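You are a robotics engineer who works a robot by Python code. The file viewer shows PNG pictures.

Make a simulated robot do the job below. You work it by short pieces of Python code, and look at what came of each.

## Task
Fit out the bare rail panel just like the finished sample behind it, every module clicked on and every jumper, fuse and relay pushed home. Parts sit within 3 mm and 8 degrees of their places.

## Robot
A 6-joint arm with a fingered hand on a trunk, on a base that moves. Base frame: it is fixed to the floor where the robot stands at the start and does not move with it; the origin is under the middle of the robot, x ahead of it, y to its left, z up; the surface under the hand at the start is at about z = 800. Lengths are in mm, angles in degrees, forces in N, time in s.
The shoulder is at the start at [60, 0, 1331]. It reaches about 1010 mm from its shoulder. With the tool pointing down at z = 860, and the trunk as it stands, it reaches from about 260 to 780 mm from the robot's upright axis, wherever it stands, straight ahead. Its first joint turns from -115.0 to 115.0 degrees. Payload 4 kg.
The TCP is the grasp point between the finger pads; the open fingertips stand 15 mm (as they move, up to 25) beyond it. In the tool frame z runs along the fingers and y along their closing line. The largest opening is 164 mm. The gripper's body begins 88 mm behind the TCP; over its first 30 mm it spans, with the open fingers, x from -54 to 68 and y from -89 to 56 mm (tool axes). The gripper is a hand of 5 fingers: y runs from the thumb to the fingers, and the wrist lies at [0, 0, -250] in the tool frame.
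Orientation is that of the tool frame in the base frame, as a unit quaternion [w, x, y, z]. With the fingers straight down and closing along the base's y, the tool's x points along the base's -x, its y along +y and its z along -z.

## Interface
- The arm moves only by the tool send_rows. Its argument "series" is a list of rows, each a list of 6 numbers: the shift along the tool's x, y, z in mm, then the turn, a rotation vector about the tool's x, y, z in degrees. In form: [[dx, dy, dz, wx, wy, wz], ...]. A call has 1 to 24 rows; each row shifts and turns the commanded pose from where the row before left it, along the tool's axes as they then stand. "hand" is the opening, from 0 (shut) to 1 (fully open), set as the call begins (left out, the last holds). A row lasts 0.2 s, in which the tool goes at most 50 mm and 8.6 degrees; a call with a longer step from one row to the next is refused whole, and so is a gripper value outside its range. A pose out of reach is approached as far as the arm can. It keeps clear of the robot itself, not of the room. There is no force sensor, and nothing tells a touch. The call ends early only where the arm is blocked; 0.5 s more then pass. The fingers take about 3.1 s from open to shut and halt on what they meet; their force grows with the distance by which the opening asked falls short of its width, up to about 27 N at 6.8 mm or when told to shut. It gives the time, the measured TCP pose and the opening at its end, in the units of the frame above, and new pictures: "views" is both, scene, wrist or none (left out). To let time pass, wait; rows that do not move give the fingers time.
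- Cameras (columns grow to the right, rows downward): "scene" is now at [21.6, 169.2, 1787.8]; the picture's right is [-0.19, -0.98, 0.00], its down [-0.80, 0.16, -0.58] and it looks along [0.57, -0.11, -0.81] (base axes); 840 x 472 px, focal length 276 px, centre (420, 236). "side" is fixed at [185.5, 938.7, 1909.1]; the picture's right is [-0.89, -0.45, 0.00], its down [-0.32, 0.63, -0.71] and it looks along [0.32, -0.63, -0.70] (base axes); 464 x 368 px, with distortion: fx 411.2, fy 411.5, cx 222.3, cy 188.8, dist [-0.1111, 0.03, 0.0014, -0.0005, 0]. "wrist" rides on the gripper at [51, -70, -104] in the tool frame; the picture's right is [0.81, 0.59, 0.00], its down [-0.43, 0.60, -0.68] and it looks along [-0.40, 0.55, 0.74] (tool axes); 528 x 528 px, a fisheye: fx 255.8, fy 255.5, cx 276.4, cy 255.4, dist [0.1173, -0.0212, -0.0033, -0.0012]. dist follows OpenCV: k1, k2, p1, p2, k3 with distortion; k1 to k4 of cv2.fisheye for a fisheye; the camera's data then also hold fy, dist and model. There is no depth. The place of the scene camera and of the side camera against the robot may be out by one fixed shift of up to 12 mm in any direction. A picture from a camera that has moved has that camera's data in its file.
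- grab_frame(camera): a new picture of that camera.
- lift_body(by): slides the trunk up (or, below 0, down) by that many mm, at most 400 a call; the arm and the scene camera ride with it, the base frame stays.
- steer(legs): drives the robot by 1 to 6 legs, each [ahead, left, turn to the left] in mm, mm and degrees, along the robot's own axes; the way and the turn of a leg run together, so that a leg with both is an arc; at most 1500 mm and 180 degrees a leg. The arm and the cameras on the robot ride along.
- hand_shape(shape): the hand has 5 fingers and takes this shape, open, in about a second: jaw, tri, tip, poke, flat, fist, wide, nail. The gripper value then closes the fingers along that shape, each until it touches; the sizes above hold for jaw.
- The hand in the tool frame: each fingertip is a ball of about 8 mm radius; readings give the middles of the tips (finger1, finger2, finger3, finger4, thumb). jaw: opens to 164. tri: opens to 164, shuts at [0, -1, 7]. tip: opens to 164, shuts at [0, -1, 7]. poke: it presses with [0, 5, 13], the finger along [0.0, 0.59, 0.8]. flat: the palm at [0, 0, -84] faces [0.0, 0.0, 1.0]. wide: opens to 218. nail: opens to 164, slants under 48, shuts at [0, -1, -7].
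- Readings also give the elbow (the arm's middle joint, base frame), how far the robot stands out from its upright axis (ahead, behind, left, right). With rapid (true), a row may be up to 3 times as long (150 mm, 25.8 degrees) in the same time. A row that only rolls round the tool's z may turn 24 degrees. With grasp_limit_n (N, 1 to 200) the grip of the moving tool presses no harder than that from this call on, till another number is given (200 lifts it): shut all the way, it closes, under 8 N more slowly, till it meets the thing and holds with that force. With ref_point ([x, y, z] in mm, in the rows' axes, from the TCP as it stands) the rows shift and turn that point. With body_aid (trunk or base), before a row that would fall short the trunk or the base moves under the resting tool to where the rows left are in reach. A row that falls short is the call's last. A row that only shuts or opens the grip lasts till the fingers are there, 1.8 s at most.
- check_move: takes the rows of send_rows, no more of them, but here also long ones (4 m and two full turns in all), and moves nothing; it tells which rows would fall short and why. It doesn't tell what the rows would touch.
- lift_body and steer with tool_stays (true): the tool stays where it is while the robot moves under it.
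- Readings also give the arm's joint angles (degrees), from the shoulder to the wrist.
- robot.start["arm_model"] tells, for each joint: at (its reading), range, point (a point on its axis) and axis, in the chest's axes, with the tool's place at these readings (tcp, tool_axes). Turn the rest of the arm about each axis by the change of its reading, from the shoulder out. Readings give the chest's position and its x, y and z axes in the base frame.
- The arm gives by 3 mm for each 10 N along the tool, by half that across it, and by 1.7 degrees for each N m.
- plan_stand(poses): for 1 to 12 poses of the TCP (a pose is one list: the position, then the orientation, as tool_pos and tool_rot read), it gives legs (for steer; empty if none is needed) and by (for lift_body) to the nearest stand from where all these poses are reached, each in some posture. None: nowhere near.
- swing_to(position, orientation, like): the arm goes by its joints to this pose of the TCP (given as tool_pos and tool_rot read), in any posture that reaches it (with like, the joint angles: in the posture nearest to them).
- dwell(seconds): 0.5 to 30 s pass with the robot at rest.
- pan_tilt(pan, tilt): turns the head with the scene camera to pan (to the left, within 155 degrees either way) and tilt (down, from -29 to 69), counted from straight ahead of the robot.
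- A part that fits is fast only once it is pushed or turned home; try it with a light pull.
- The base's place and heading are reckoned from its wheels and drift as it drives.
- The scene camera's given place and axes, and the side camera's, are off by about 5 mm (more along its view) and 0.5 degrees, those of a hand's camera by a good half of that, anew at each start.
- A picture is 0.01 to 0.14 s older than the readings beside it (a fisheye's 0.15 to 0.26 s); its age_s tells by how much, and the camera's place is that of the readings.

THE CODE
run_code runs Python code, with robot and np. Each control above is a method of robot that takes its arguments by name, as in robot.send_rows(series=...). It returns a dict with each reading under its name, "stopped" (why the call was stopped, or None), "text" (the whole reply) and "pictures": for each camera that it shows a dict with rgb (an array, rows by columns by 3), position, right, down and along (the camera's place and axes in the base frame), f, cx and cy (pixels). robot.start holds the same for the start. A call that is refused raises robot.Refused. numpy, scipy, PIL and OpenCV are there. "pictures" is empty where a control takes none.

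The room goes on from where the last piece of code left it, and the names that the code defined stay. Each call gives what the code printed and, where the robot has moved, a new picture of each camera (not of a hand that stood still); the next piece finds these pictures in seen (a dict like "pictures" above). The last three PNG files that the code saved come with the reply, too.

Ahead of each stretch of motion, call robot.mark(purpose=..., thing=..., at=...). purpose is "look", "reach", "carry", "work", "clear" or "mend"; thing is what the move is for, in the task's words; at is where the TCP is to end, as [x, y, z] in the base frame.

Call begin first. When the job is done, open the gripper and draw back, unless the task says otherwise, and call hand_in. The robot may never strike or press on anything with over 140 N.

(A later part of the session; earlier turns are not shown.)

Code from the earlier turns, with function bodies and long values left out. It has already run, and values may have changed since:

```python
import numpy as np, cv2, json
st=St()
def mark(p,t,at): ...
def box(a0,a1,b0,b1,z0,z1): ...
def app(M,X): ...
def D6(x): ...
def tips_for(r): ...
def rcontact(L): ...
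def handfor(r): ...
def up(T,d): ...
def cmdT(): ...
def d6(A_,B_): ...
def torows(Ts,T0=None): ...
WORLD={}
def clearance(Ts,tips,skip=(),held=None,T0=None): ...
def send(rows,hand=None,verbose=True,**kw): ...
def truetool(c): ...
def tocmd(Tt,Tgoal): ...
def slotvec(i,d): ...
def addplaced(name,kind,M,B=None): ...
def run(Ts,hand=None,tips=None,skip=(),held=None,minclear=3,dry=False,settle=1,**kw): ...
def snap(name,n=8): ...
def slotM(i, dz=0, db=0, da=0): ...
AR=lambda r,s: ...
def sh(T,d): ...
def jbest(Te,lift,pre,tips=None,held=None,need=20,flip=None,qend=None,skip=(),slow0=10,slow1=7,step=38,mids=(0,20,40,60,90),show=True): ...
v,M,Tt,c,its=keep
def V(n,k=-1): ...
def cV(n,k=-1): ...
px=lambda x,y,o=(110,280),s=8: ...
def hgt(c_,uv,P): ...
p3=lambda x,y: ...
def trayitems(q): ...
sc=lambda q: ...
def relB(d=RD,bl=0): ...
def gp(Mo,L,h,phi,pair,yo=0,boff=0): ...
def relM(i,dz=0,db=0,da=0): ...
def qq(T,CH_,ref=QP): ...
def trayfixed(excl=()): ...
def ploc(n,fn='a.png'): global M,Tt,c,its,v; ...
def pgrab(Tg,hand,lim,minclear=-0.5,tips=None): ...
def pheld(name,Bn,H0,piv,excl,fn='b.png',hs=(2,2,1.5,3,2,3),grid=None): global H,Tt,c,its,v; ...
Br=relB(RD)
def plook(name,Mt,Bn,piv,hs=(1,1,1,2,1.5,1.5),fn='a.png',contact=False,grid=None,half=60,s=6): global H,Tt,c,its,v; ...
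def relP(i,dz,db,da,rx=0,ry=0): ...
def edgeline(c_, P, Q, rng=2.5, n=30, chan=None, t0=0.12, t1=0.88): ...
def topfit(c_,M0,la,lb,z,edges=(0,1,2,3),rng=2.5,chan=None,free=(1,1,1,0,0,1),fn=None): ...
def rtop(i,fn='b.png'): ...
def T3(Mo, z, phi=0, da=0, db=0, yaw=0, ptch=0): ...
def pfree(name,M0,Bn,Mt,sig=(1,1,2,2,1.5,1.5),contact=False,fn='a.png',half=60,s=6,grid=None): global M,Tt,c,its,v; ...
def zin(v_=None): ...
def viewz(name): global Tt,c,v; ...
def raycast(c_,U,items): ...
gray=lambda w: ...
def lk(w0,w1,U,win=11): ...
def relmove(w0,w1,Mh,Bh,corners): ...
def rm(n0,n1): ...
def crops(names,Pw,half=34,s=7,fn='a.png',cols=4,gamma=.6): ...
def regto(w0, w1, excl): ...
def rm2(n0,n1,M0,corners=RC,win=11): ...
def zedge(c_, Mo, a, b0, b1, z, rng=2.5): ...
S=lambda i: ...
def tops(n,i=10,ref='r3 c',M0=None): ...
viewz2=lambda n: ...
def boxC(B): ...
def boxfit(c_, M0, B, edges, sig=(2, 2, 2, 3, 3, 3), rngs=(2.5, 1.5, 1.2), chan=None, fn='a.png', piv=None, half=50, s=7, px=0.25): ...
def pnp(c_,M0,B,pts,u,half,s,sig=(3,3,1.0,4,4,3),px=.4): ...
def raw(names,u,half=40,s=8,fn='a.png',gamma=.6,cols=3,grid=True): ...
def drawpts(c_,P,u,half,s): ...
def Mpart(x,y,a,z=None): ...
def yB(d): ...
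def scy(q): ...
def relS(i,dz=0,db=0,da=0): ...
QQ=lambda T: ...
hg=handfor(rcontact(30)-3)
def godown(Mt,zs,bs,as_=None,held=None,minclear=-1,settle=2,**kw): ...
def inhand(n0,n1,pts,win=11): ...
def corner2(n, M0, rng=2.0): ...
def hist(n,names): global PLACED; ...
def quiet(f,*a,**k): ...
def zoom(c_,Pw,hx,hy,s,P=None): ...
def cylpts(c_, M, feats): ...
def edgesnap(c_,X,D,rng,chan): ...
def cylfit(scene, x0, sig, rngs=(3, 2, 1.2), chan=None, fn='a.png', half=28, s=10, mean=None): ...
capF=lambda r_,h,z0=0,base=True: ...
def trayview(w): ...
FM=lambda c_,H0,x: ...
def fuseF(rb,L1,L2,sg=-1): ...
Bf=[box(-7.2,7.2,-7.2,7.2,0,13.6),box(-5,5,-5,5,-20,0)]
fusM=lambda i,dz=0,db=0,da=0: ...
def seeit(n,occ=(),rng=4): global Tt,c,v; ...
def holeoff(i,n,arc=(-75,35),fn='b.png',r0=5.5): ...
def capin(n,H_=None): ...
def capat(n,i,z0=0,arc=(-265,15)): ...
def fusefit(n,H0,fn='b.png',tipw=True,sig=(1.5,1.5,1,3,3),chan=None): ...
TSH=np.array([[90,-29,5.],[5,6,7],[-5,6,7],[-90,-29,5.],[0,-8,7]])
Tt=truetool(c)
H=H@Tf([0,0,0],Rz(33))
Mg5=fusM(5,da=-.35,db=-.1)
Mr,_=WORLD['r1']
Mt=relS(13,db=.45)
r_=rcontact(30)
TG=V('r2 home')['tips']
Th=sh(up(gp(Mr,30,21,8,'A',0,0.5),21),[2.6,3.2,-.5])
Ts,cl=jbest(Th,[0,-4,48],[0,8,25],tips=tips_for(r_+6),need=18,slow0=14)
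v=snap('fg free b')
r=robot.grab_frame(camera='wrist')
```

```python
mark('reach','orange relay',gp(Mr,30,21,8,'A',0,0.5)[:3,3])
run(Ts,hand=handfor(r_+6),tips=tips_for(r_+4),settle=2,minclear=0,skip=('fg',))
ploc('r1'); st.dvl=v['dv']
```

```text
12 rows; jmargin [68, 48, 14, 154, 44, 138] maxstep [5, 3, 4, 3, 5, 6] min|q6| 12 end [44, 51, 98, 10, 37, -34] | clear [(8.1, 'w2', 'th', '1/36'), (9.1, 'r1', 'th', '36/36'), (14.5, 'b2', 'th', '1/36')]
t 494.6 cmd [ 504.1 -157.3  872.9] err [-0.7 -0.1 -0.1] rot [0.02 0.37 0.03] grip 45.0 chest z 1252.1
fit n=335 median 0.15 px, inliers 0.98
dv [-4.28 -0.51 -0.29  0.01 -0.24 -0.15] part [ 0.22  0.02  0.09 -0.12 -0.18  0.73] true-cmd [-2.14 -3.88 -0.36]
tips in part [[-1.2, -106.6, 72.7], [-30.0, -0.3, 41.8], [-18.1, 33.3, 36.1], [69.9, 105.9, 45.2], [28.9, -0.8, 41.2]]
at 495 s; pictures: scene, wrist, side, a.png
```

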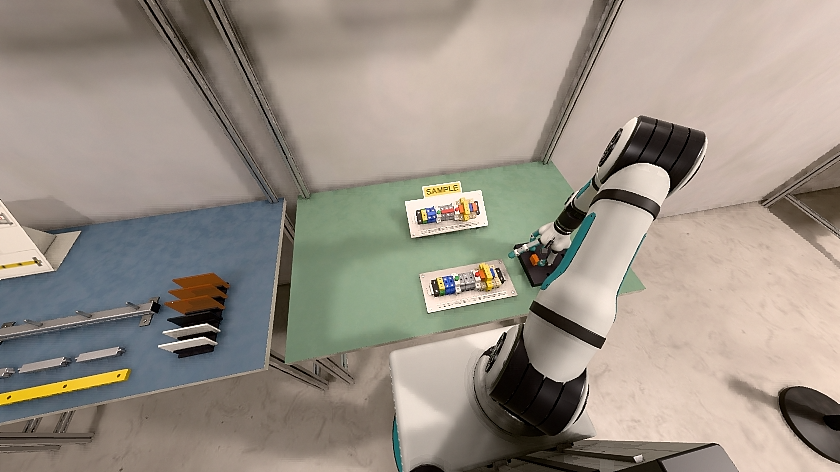

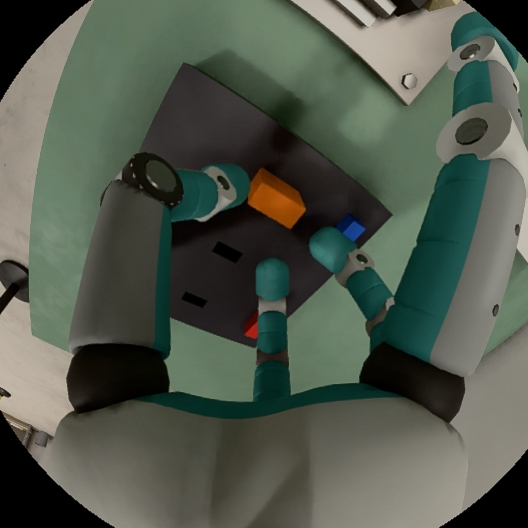

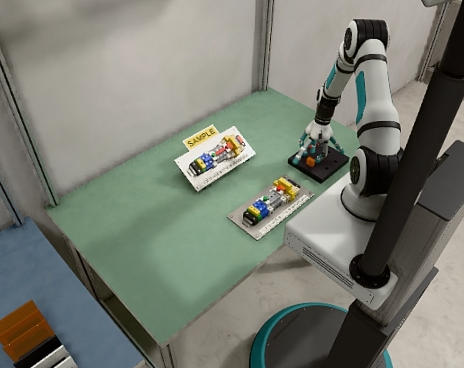

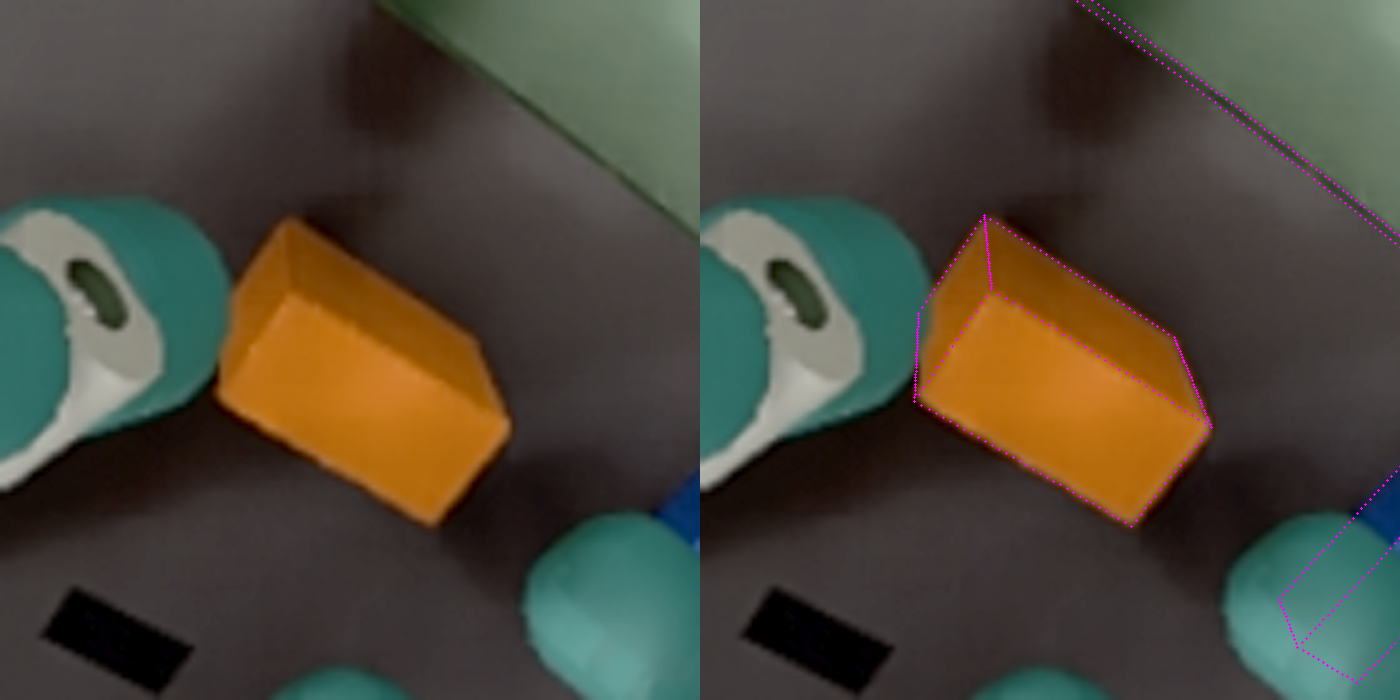

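```python
Mr2=M.copy(); WORLD.pop('r1'); print(hg, handfor(r_-3))
pgrab(gp(Mr2,30,21,8,'A',0,0.3),hg,5)
v=snap('tmp',1); c=trayview(v); H0=np.linalg.inv(truetool(c))@Mr2
pheld('r1 gripped',Br,H0,21,('r1',))
```

```text
0.16567156523300253 0.16567156523300253
to grasp [-1.9  0.2 20.   0.   0.4 -0.5]
2 rows; jmargin [68, 71, 50, 154, 45, 137] maxstep [0, 2, 1, 1, 1, 1] min|q6| 36 end [44, 53, 97, 10, 36, -35] | clear [(8.2, 'tray', 'f3', '6/6'), (16.3, 'jb', 'f2', '6/6'), (33.8, 'table', 'f3', '6/6')]
t 495.4 cmd [ 503.8 -156.4  852.8] err [ 0.2 -0.6  0.3] rot [ 0.07 -0.08  0.13] grip 45.0 chest z 1252.1
grip 29.7 [[99.3, -32.1, 0.7], [13.0, 19.5, 5.5], [-10.5, 15.7, 5.4], [-100.7, -32.9, -1.3], [0.1, -21.2, 6.3]]
fit n=186 median 0.13 px, inliers 0.97
fit n=331 median 0.13 px, inliers 0.95
dh [-2.35  0.67  0.28  0.26 -2.06 -0.62] true-cmd [-2.13 -2.55  0.1 ] tips in part [[3.8, -96.8, 40.8], [-20.3, -0.7, 22.9], [-9.8, 20.3, 19.5], [63.4, 92.1, 12.8], [22.3, -0.7, 20.3]]
at 497 s; pictures: scene, wrist, side, b.png
```

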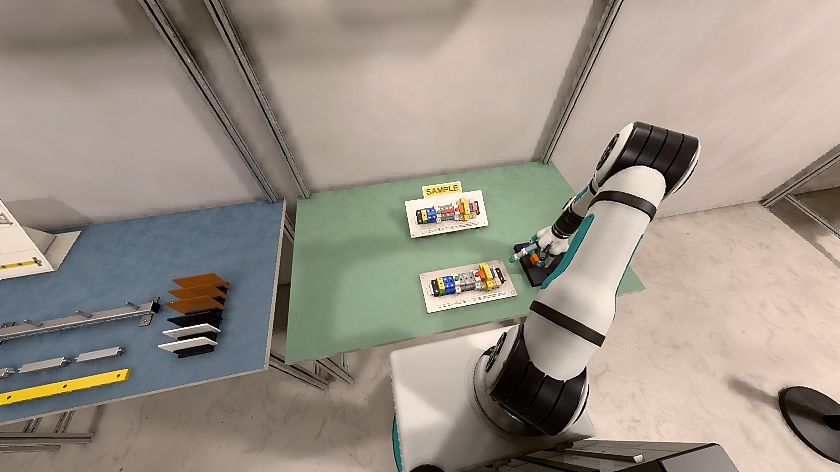

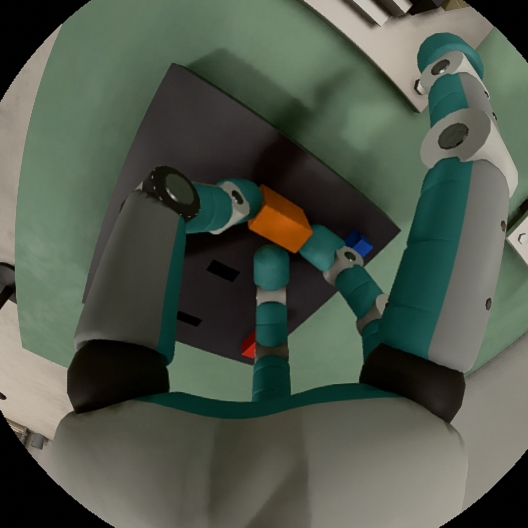

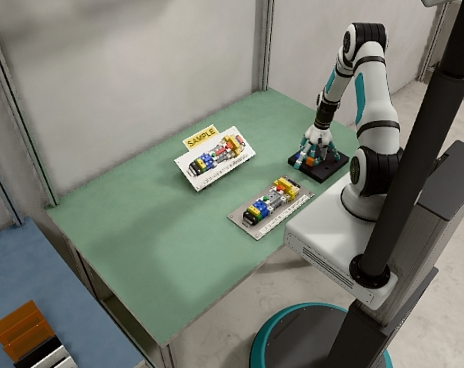

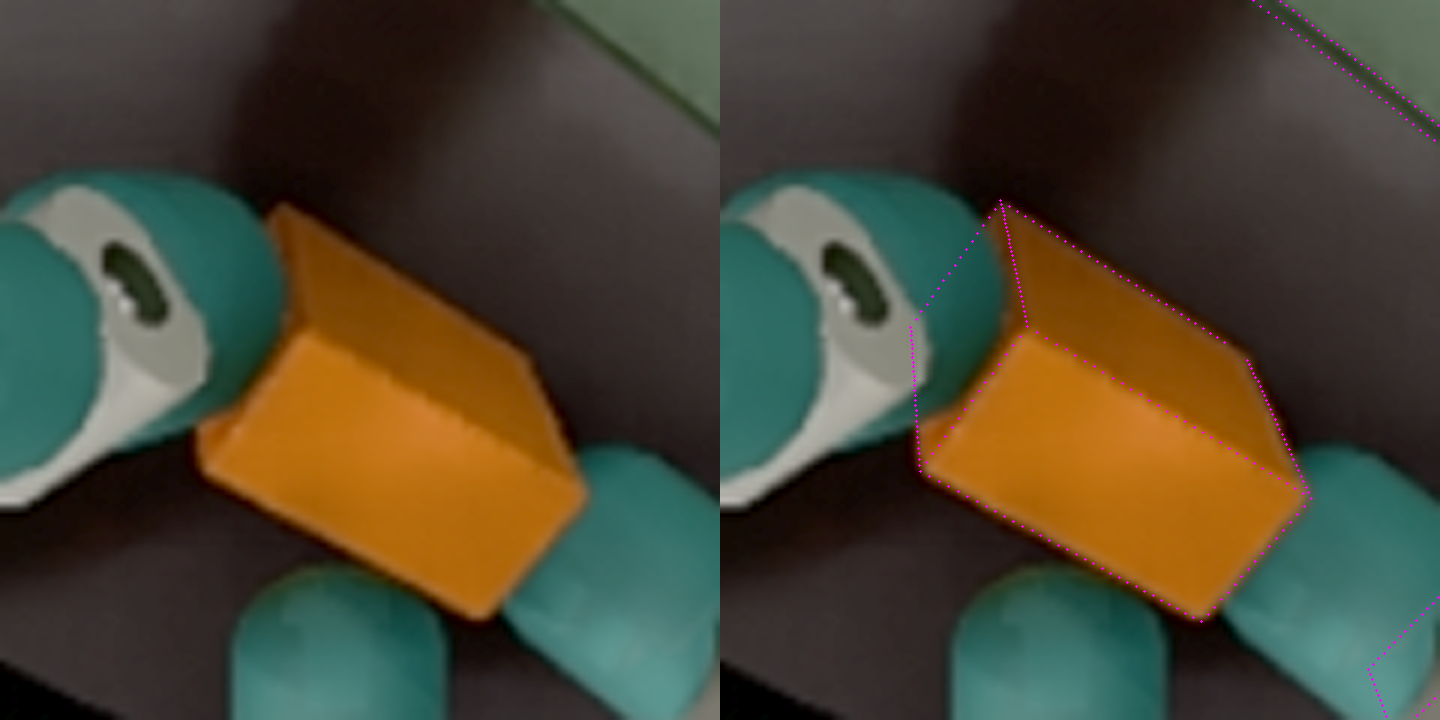

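```python
Mt=relS(13,db=.45); Hi=np.linalg.inv(H)
Brb=Br+[box(-9,9,-4,4,-10.5,0)]
mark('carry','orange relay',(Mt@Hi)[:3,3])
T0=cmdT(); run([up(T0,5),up(T0,13)],settle=0,minclear=-1)
Te=sh(relS(13,dz=30,db=4.5)@Hi,[2.5,1.7,-.6])
Ts,cl=jbest(Te,[0,2,26],[0,-8,14],held=(H,Brb),need=14,slow0=14)
run(Ts,held=(H,Brb),settle=2)
plook('r1 over',Mt,Br,21,grid=[AR(2,.5),AR(2,.5),AR(1,1),AR(4,2),AR(2,2),AR(2,2)])
```

```text
2 rows; jmargin [68, 70, 49, 154, 44, 137] maxstep [0, 1, 0, 0, 1, 1] min|q6| 36 end [44, 52, 98, 10, 37, -35] | clear [(9.1, 'tray', 'f4', '1/6'), (22.7, 'jb', 'f2', '1/6'), (34.7, 'table', 'f4', '1/6')]
t 497.9 cmd [ 503.8 -156.4  865.8] err [-1.3  1.   0.7] rot [ 0.07 -0.08  0.13] grip 28.4 chest z 1252.1
0 7 [(25.1, 'y', 'f1', '12/19'), (32.9, 'k2', 'held', '19/19')]
7 rows; jmargin [69, 54, 23, 142, 43, 137] maxstep [3, 4, 6, 2, 3, 1] min|q6| 23 end [32, 37, 124, 22, 23, -35] | clear [(6.1, 'r2', 'held', '21/21'), (8.3, 'tray', 'held', '1/21'), (18.6, 's3', 'held', '21/21')]
t 500.2 cmd [472.6   1.4 895.3] err [-0.5 -0.2 -0. ] rot [0.02 0.26 0.03] grip 28.5 chest z 1252.2
fit n=1905 median 0.28 px, inliers 0.83
dv [-1.36 -2.05 -1.47 -0.17 -0.21 -0.12] dh [ 0.49 -0.44 -1.1  -0.31  0.88  0.09] sd [0.19 0.16 0.41 0.22 0.43 0.24]
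VS PLACE [ 0.49  2.63 29.43 -0.06  0.72  0.19] true-cmd [-2.74 -0.72  1.17] tips in part [[2.7, -97.7, 43.8], [-19.6, -1.3, 23.4], [-10.1, 21.3, 19.9], [63.6, 92.7, 14.8], [23.4, -1.3, 20.7]]
at 500 s; pictures: scene, wrist, side, a.png
```

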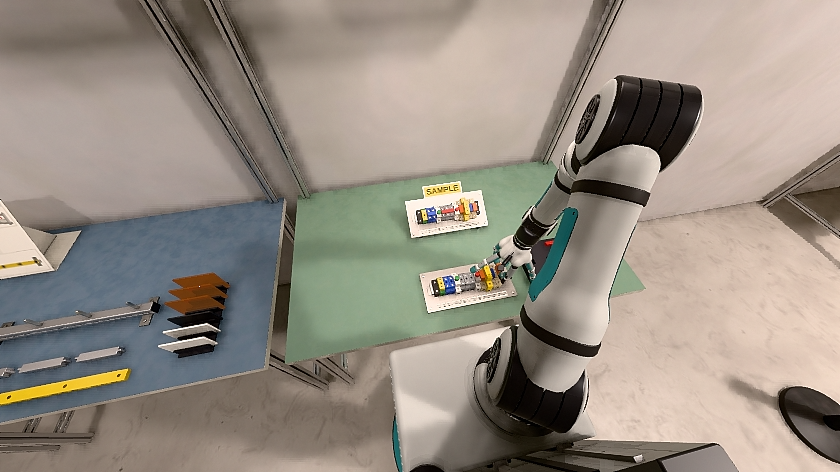

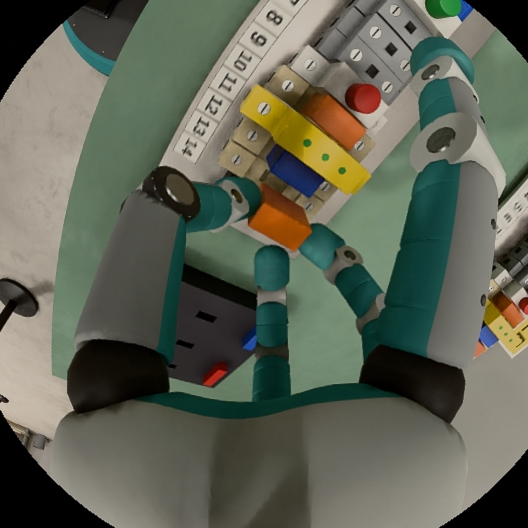

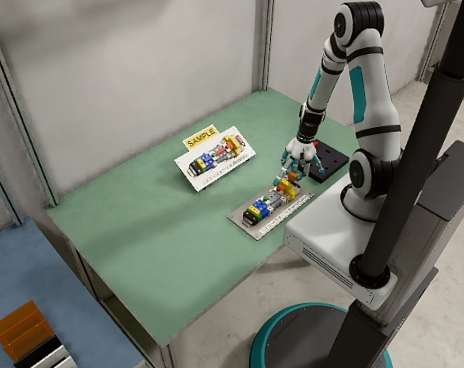

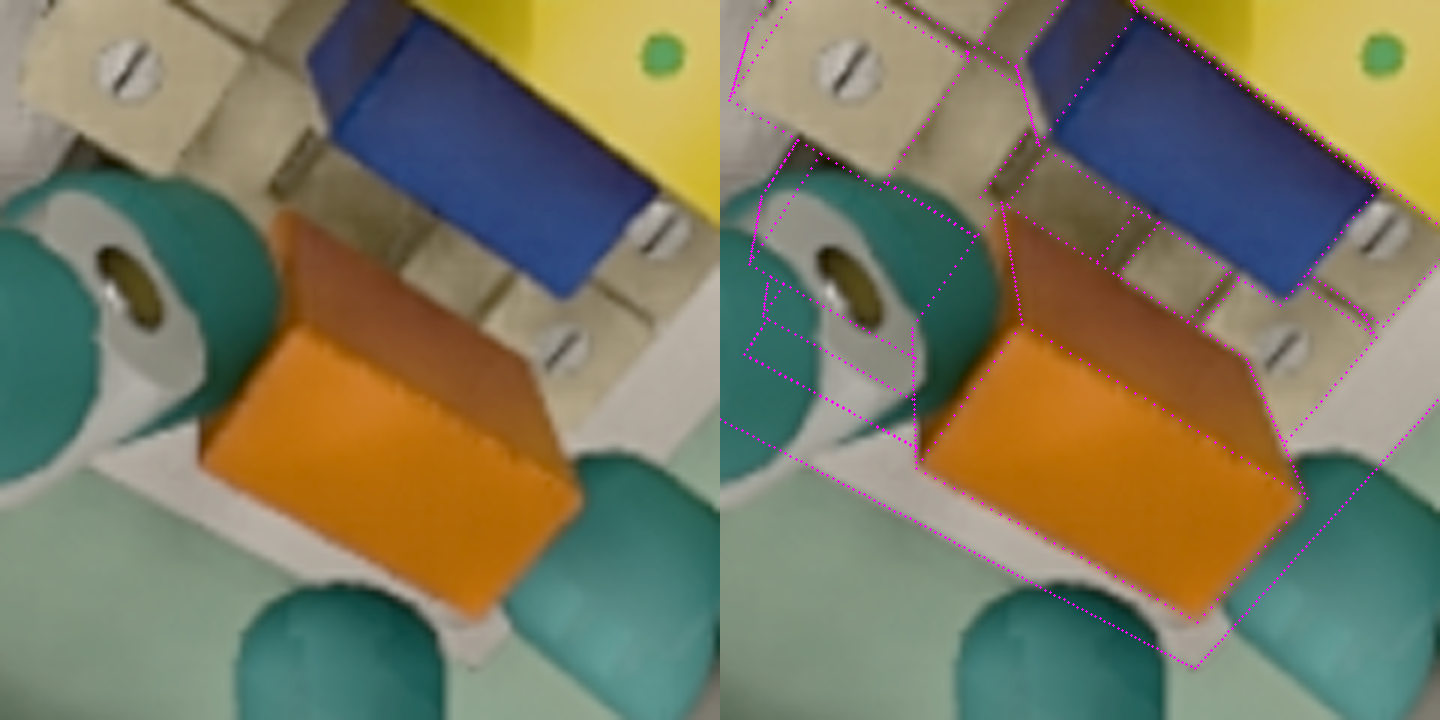

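```python
godown(Mt,[22,16,13.5],[1.2,0.2,0],held=(H,Br))
plook('r1 low',Mt,Br,21)
print(np.round(d6(relS(12,db=.45),WORLD['r2'][0]),2))
```

```text
3 rows; jmargin [81, 56, 23, 142, 59, 137] maxstep [0, 2, 1, 0, 1, 1] min|q6| 21 end [31, 39, 123, 22, 21, -35] | clear [(2.5, 'r2', 'held', '9/9'), (10.1, 's3', 'held', '9/9'), (10.3, 's1', 'held', '9/9')]
t 502.4 cmd [473.4   4.2 879.5] err [-0.7 -1.2  0.1] rot [0.15 0.28 0.17] grip 27.9 chest z 1252.2
fit n=1882 median 0.30 px, inliers 0.83
dv [-1.45 -1.96 -1.27 -0.25 -0.05 -0.11] dh [-0.41  0.27 -1.02 -1.27 -0.32 -0.53] sd [0.18 0.18 0.51 0.3  0.43 0.28]
VS PLACE [-0.39  0.18 12.5  -1.49 -0.19 -0.46] true-cmd [-2.75 -1.27  1.13] tips in part [[4.4, -95.0, 39.5], [-19.5, -1.8, 24.0], [-8.4, 20.6, 22.4], [59.5, 89.8, 16.3], [23.8, -1.4, 21.5]]
[0.   0.15 0.   0.   0.   0.  ]
at 502 s; pictures: scene, wrist, side, a.png
```

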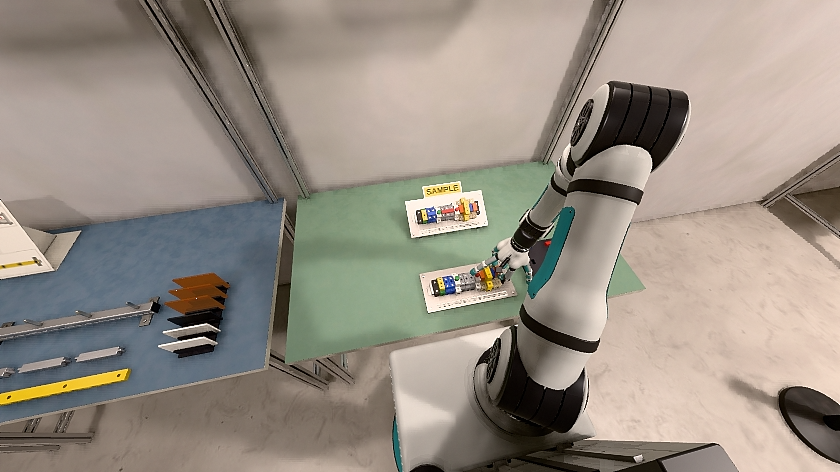

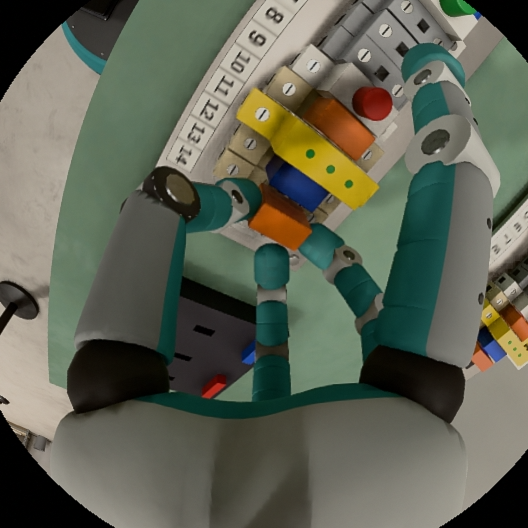

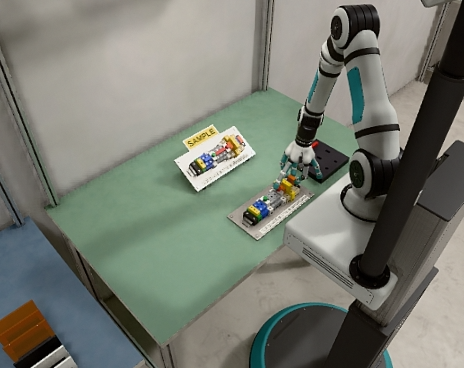

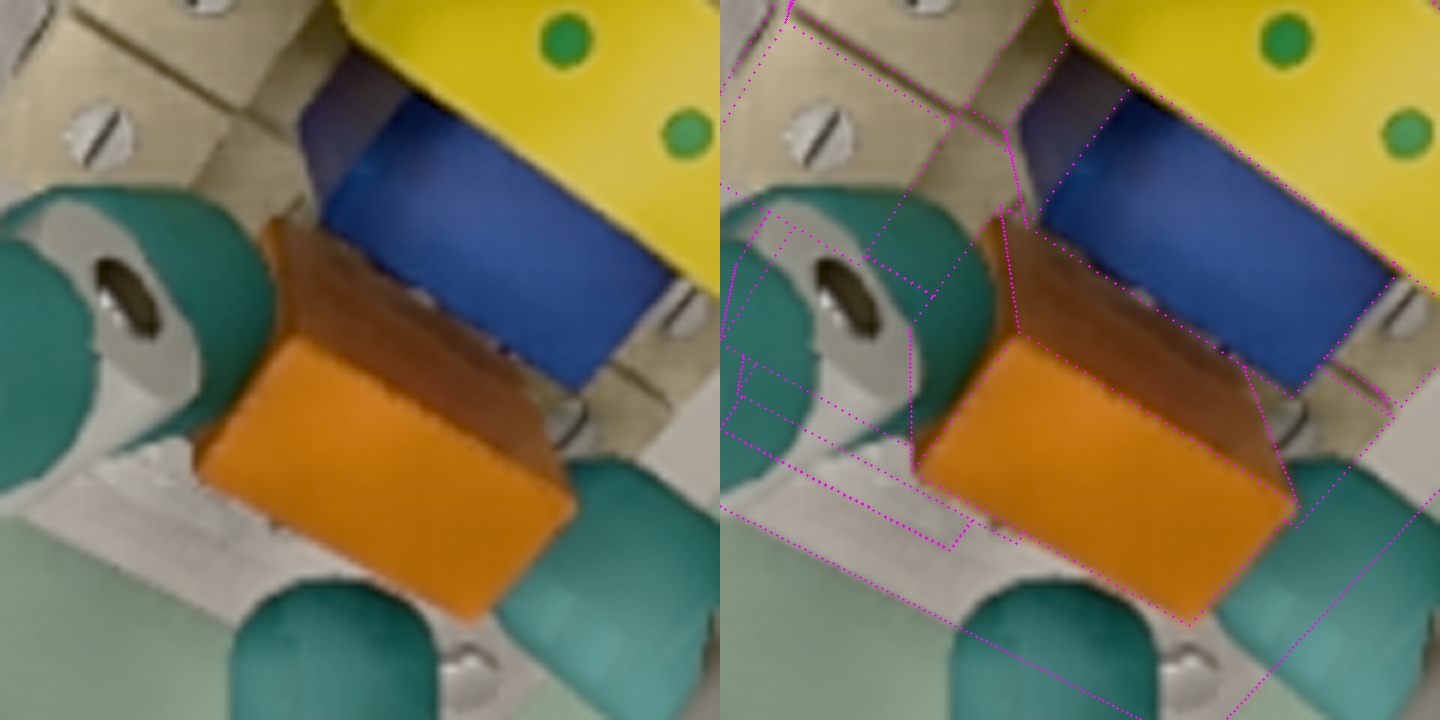

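```python
mark('work','orange relay',st.P+[0,0,-14])
T0=cmdT(); d_=slotvec(13,[0.2,0,0]); run([sh(T0,d_+[0,0,-2.5]),sh(T0,d_+[0,0,-5]),sh(T0,d_+[0,0,-8])],held=(H,Br),minclear=-1,settle=2)
plook('r1 in',Mt,Br,21)
```

```text
3 rows; jmargin [81, 58, 24, 141, 60, 137] maxstep [0, 1, 0, 0, 1, 0] min|q6| 21 end [31, 41, 123, 23, 21, -35] | clear [(2.1, 'r2', 'held', '5/9'), (2.5, 's3', 'held', '9/9'), (3.1, 's1', 'held', '9/9')]
t 503.9 cmd [473.2   4.2 871.5] err [-0.4  1.3  0.9] rot [0.15 0.28 0.17] grip 27.8 chest z 1252.2
fit n=1909 median 0.29 px, inliers 0.82
dv [-1.98 -1.84 -0.99 -0.2  -0.16 -0.09] dh [-0.3   0.78 -0.72 -0.7  -0.28  1.29] sd [0.23 0.25 0.53 0.55 0.51 0.35]
VS PLACE [-0.49  0.66  3.75 -2.15 -0.47  0.8 ] true-cmd [-2.63 -1.22  1.12] tips in part [[1.6, -98.7, 41.2], [-19.5, -2.1, 23.4], [-8.3, 21.1, 22.8], [65.1, 89.8, 19.7], [24.1, -2.7, 22.1]]
at 504 s; pictures: scene, wrist, side, a.png
```

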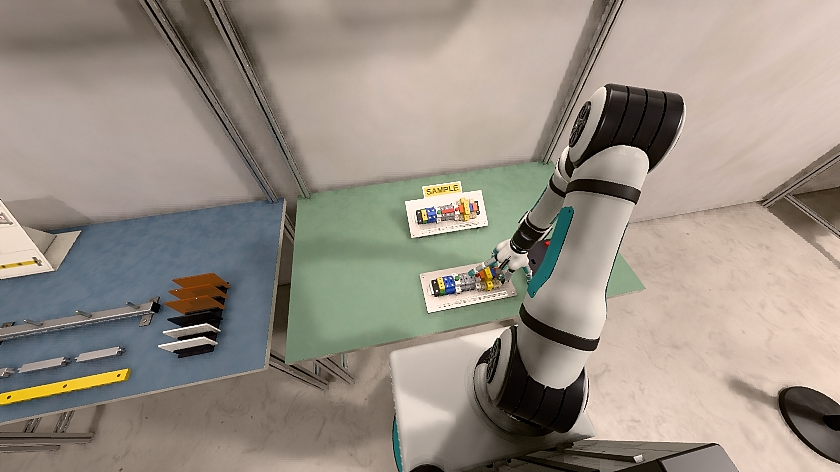

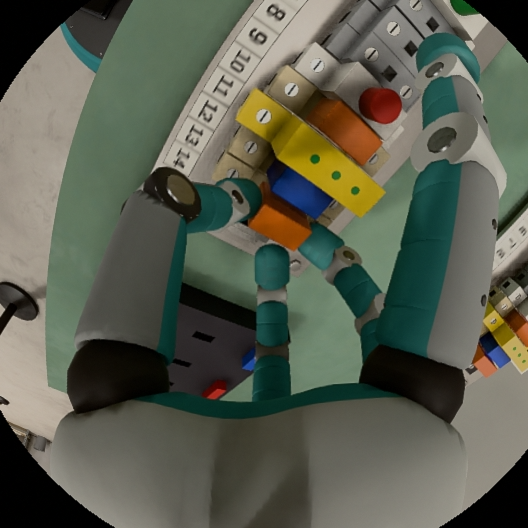

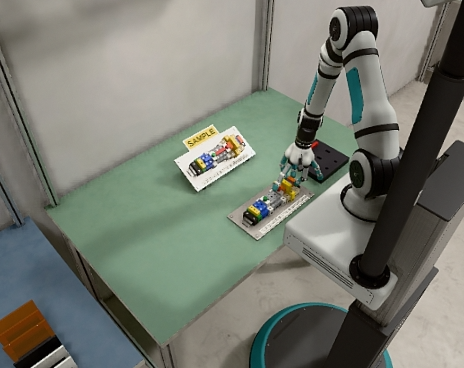

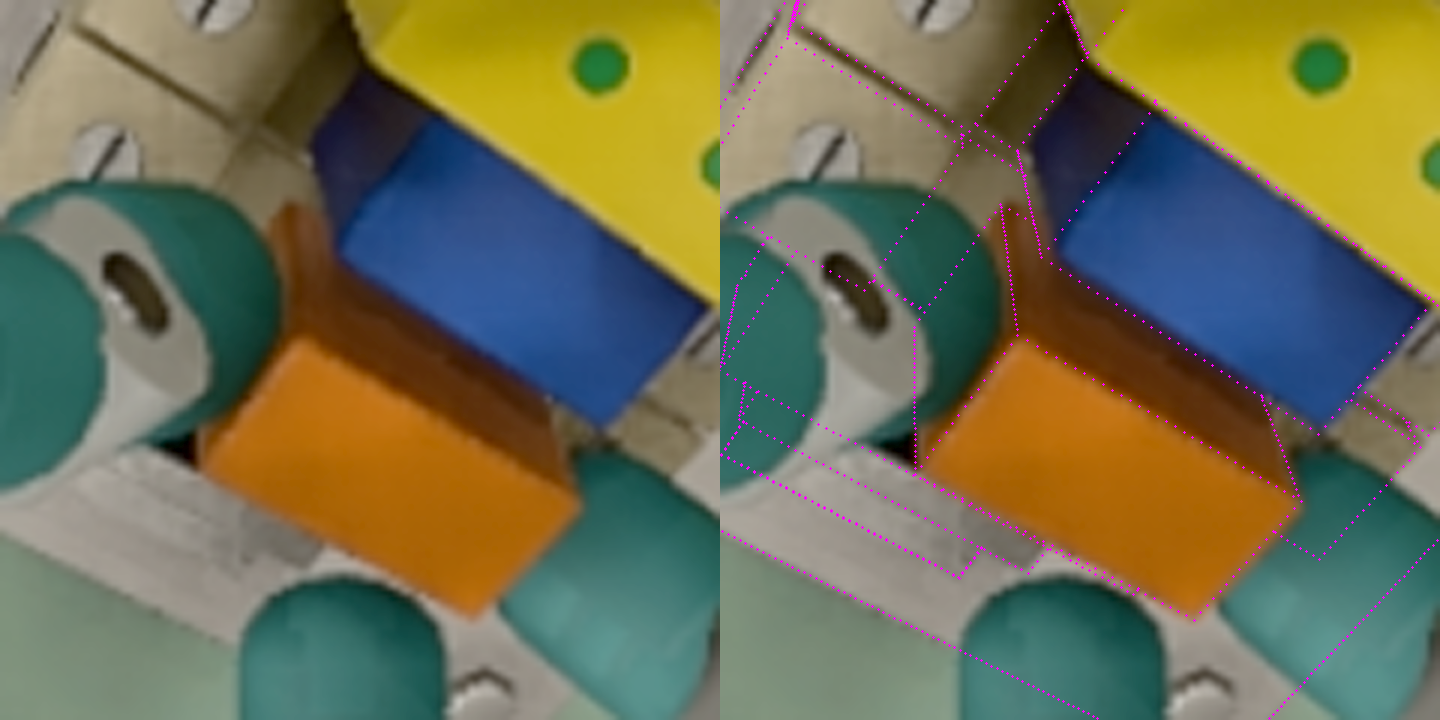

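```python
raw(['r1 gripped','r1 over','r1 low','r1 in'],(280,218),half=40,s=8,cols=2)
```

```text
at 504 s; pictures: a.png
```

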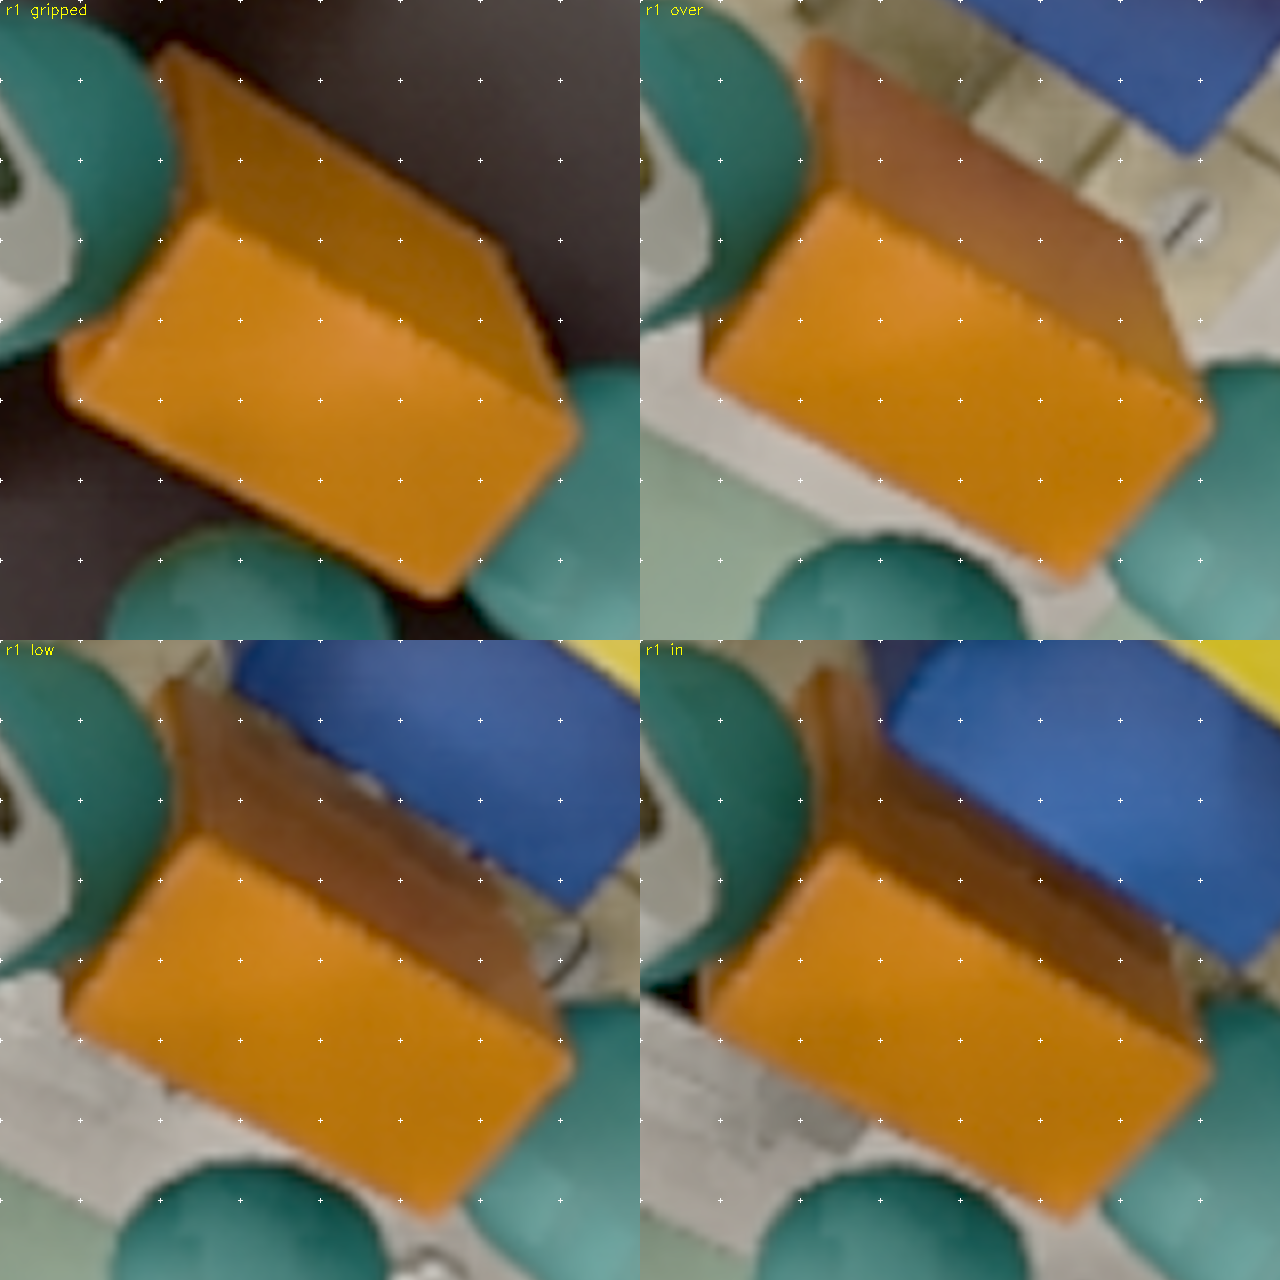

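```python
T0=cmdT(); d_=slotvec(13,[0.2,-0.6,0]); run([sh(T0,d_*.5+[0,0,-3]),sh(T0,d_+[0,0,-5]),sh(T0,d_+[0,0,-6.8])],minclear=-1,settle=1)
r=send([[0]*6]*3,hand=handfor(r_+3),verbose=False); print(r['grip_width'],r['fingertips'])
send([[0]*6],verbose=False)
seeit('r1 free',occ=[(Mt,Br)])
Mx,e=topfit(c,Mt,30,15.45,27.3,edges=(0,1,2),fn='a.png'); print(np.round(d6(Mt,Mx),2),e)
Mx2,e=topfit(c,WORLD['r2'][0],30,15.45,27.3,edges=(1,2,3),fn='b.png'); print(np.round(d6(WORLD['r2'][0],Mx2),2),e)
for yaw,phi in((18,8),(10,8),(5,6),(0,4)):
    Tp=T3(Mt,27.3+8,phi=phi,yaw=yaw); print(yaw,phi,clearance([Tp],TSH),np.round(d6(Tt,Tp),1))
```

```text
3 rows; jmargin [81, 59, 24, 140, 61, 136] maxstep [0, 1, 0, 0, 1, 0] min|q6| 20 end [31, 42, 123, 24, 20, -36] | clear [(2.5, 'r2', 'th', '8/9'), (7.5, 's3', 'th', '9/9'), (9.6, 'fr', 'f1', '9/9')]
t 505.2 cmd [473.    4.8 864.7] err [-0.6  0.9  0.2] rot [0.15 0.28 0.17] grip 28.8 chest z 1252.2
39.5 [[112.1, -36.1, -10.2], [16.0, 22.0, 7.4], [-16.2, 21.7, 5.2], [-112.3, -36.6, -9.7], [0.6, -27.0, 6.7]]
r1 free true-cmd [-3.1 -1.8  0.4] reading [ 1.1 -0.2 -0.7] dv [-2.2  -2.66 -1.29 -0.27 -0.14 -0.04] mad 0.33
[ 0.2  -0.82  0.02  0.    0.    0.34] 0.07386382261853065
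[-0.05 -0.78  0.76  0.    0.   -0.8 ] 0.14959601186918509
18 8 [(1.7, 'r2', 'f2', '1/1'), (8.4, 'y', 'f2', '1/1'), (26.3, 's3', 'th', '1/1'), (28.7, 's1', 'f3', '1/1')] [  9.1   0.1 -15.    1.7  -0.2 -35.3]
10 8 [(1.9, 'r2', 'f2', '1/1'), (9.8, 'y', 'f2', '1/1'), (26.4, 's3', 'th', '1/1'), (27.6, 'w1', 'f1', '1/1')] [  9.1   0.1 -15.    1.6  -0.3 -27.3]
5 6 [(2.0, 'r2', 'f2', '1/1'), (10.3, 'y', 'f2', '1/1'), (21.0, 'w1', 'f1', '1/1'), (23.3, 'fr', 'f1', '1/1')] [  9.3   0.1 -15.    1.4  -2.3 -22.3]
0 4 [(2.2, 'r2', 'f2', '1/1'), (10.9, 'y', 'f2', '1/1'), (15.1, 'w1', 'f1', '1/1'), (16.2, 'fr', 'f1', '1/1')] [  9.6   0.  -15.    1.   -4.4 -17.3]
at 507 s; pictures: scene, wrist, side, a.png, b.png
```

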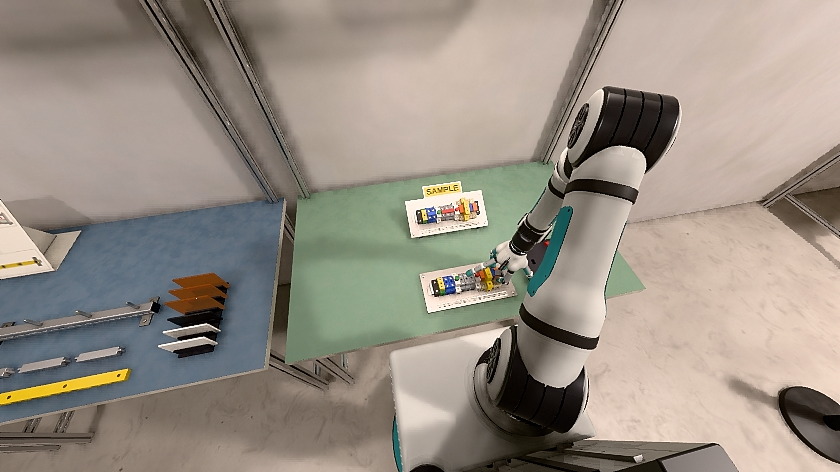

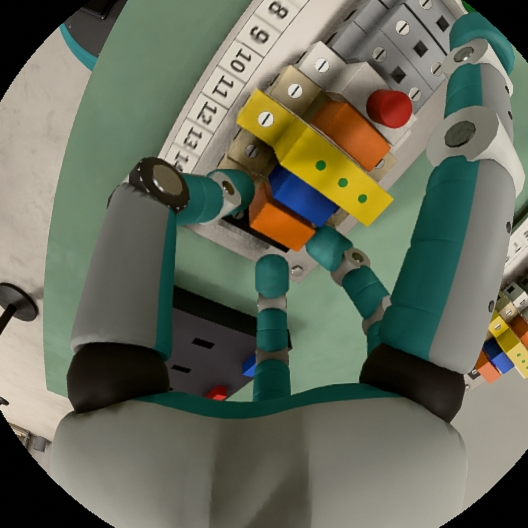

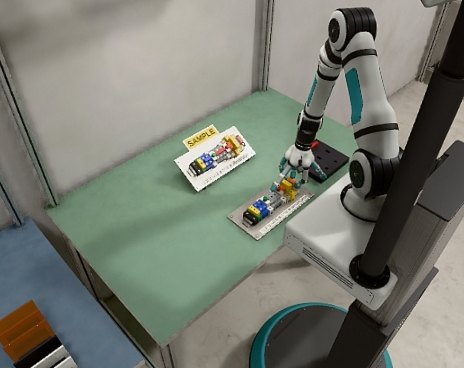

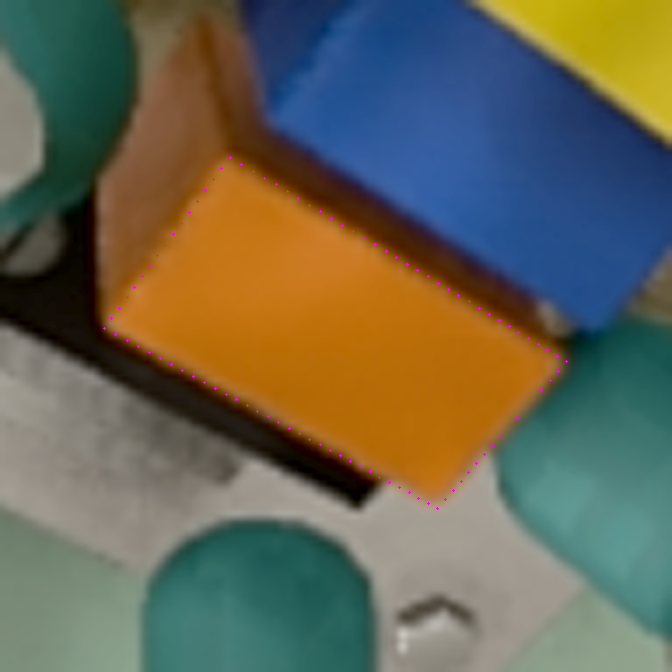

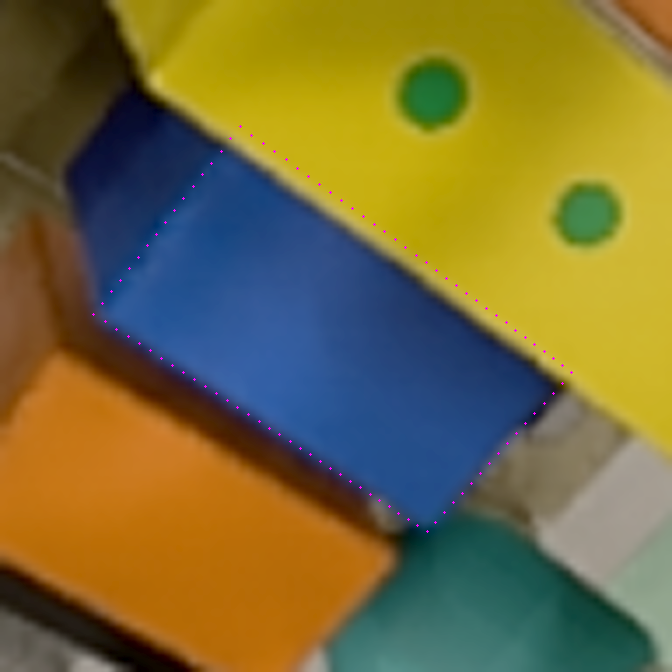

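```python
Mr13=relS(13,db=0.0)
Tup=tocmd(Tt,T3(Mr13,27.3+13.5,phi=4,yaw=0,db=0.5)); Tpr=up(Tup,-6.8)
mark('work','orange relay',Tpr[:3,3])
T0=cmdT(); dd=d6(T0,Tup); Ta=up(T0,8); Tb=up(T0@D6(dd*.4),8); Tc=up(T0@D6(dd*.75),3.5)
run([Ta,Tb],settle=0,minclear=2)
run([Tc,Tup],hand=0,grasp_limit_n=12,settle=3,minclear=2)
print(st.r['fingertips'])
```

```text
2 rows; jmargin [81, 57, 23, 141, 60, 136] maxstep [1, 2, 1, 5, 0, 1] min|q6| 20 end [30, 39, 124, 18, 21, -36] | clear [(4.3, 'r2', 'th', '2/6'), (10.6, 'y', 'f2', '6/6'), (11.0, 's3', 'th', '1/6')]
t 508.1 cmd [474.    7.5 881.3] err [ 0.4 -0.2  0.2] rot [0.08 0.26 0.03] grip 39.5 chest z 1252.2
2 rows; jmargin [84, 56, 22, 151, 61, 135] maxstep [1, 0, 0, 4, 1, 1] min|q6| 20 end [27, 38, 125, 11, 20, -37] | clear [(2.4, 'y', 'f2', '6/6'), (7.1, 'r2', 'f2', '1/6'), (25.8, 's3', 'th', '1/6')]
t 509.6 cmd [475.5  11.6 886.3] err [-0.5 -0.1  0.5] rot [ 0.22 -0.06  0.16] grip 0.0 chest z 1252.2
[[112.2, -36.5, -11.4], [6.1, 6.5, 8.0], [-7.9, 9.6, 9.3], [-112.7, -36.9, -11.0], [0.2, -8.7, 6.5]]
at 510 s; pictures: scene, wrist, side
```

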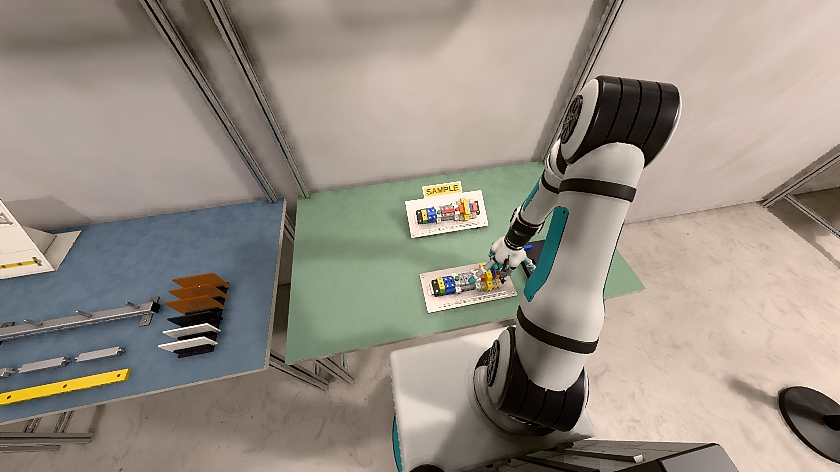

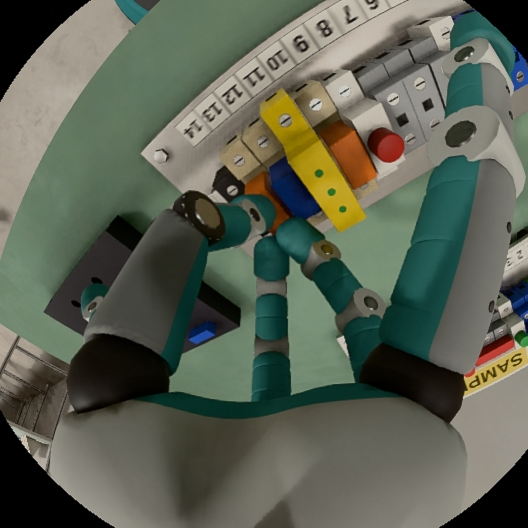

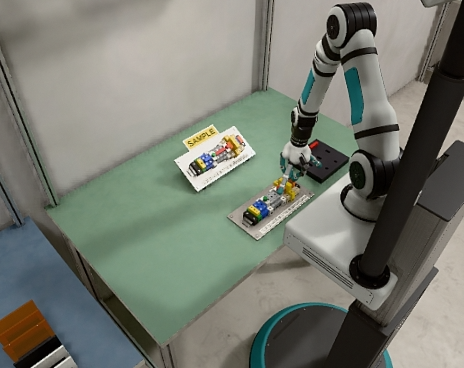

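```python
run([up(Tup,-4),up(Tup,-7.2)],settle=2,minclear=-3,tips=TSH)
seeit('r1 pressed',occ=[(Mr13,Br)]); print(st.r['fingertips'])
addplaced('r1','relay',Mr13,Br)
print(WORLD['jb'], WORLD['jr'])
for i,n in((3,'b1'),(4,'b2'),(6,'g2'),(7,'g1'),(8,'g3')): print(i,n,np.round(d6(slotM(i),WORLD[n][0]),2))
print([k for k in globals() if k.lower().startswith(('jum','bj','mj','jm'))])
```

```text
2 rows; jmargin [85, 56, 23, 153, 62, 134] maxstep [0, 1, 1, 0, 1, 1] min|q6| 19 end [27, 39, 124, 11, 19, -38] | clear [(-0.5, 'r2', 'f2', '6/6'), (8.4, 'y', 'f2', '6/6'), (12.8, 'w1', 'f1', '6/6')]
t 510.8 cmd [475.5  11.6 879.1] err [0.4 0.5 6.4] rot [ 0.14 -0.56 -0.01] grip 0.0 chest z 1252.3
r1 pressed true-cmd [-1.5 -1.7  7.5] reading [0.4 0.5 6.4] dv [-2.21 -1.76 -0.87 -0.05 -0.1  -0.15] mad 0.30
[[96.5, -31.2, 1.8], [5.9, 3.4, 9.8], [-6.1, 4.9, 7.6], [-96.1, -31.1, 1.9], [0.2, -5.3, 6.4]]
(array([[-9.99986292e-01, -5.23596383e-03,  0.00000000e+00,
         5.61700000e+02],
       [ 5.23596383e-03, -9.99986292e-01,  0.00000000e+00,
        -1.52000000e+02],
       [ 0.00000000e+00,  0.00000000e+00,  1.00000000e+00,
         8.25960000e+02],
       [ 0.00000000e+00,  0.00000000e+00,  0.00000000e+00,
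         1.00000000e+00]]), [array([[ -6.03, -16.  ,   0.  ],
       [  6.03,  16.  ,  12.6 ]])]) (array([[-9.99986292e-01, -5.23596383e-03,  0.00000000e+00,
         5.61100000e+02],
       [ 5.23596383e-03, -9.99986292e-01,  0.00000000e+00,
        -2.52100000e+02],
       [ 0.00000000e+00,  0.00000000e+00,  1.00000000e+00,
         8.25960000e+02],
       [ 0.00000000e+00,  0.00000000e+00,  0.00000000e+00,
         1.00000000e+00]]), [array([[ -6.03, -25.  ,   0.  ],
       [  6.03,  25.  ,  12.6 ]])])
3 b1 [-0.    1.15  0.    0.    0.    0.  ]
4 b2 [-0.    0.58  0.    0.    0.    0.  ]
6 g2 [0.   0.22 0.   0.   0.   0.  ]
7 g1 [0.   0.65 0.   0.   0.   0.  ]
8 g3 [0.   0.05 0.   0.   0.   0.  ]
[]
at 511 s; pictures: scene, wrist, side
```

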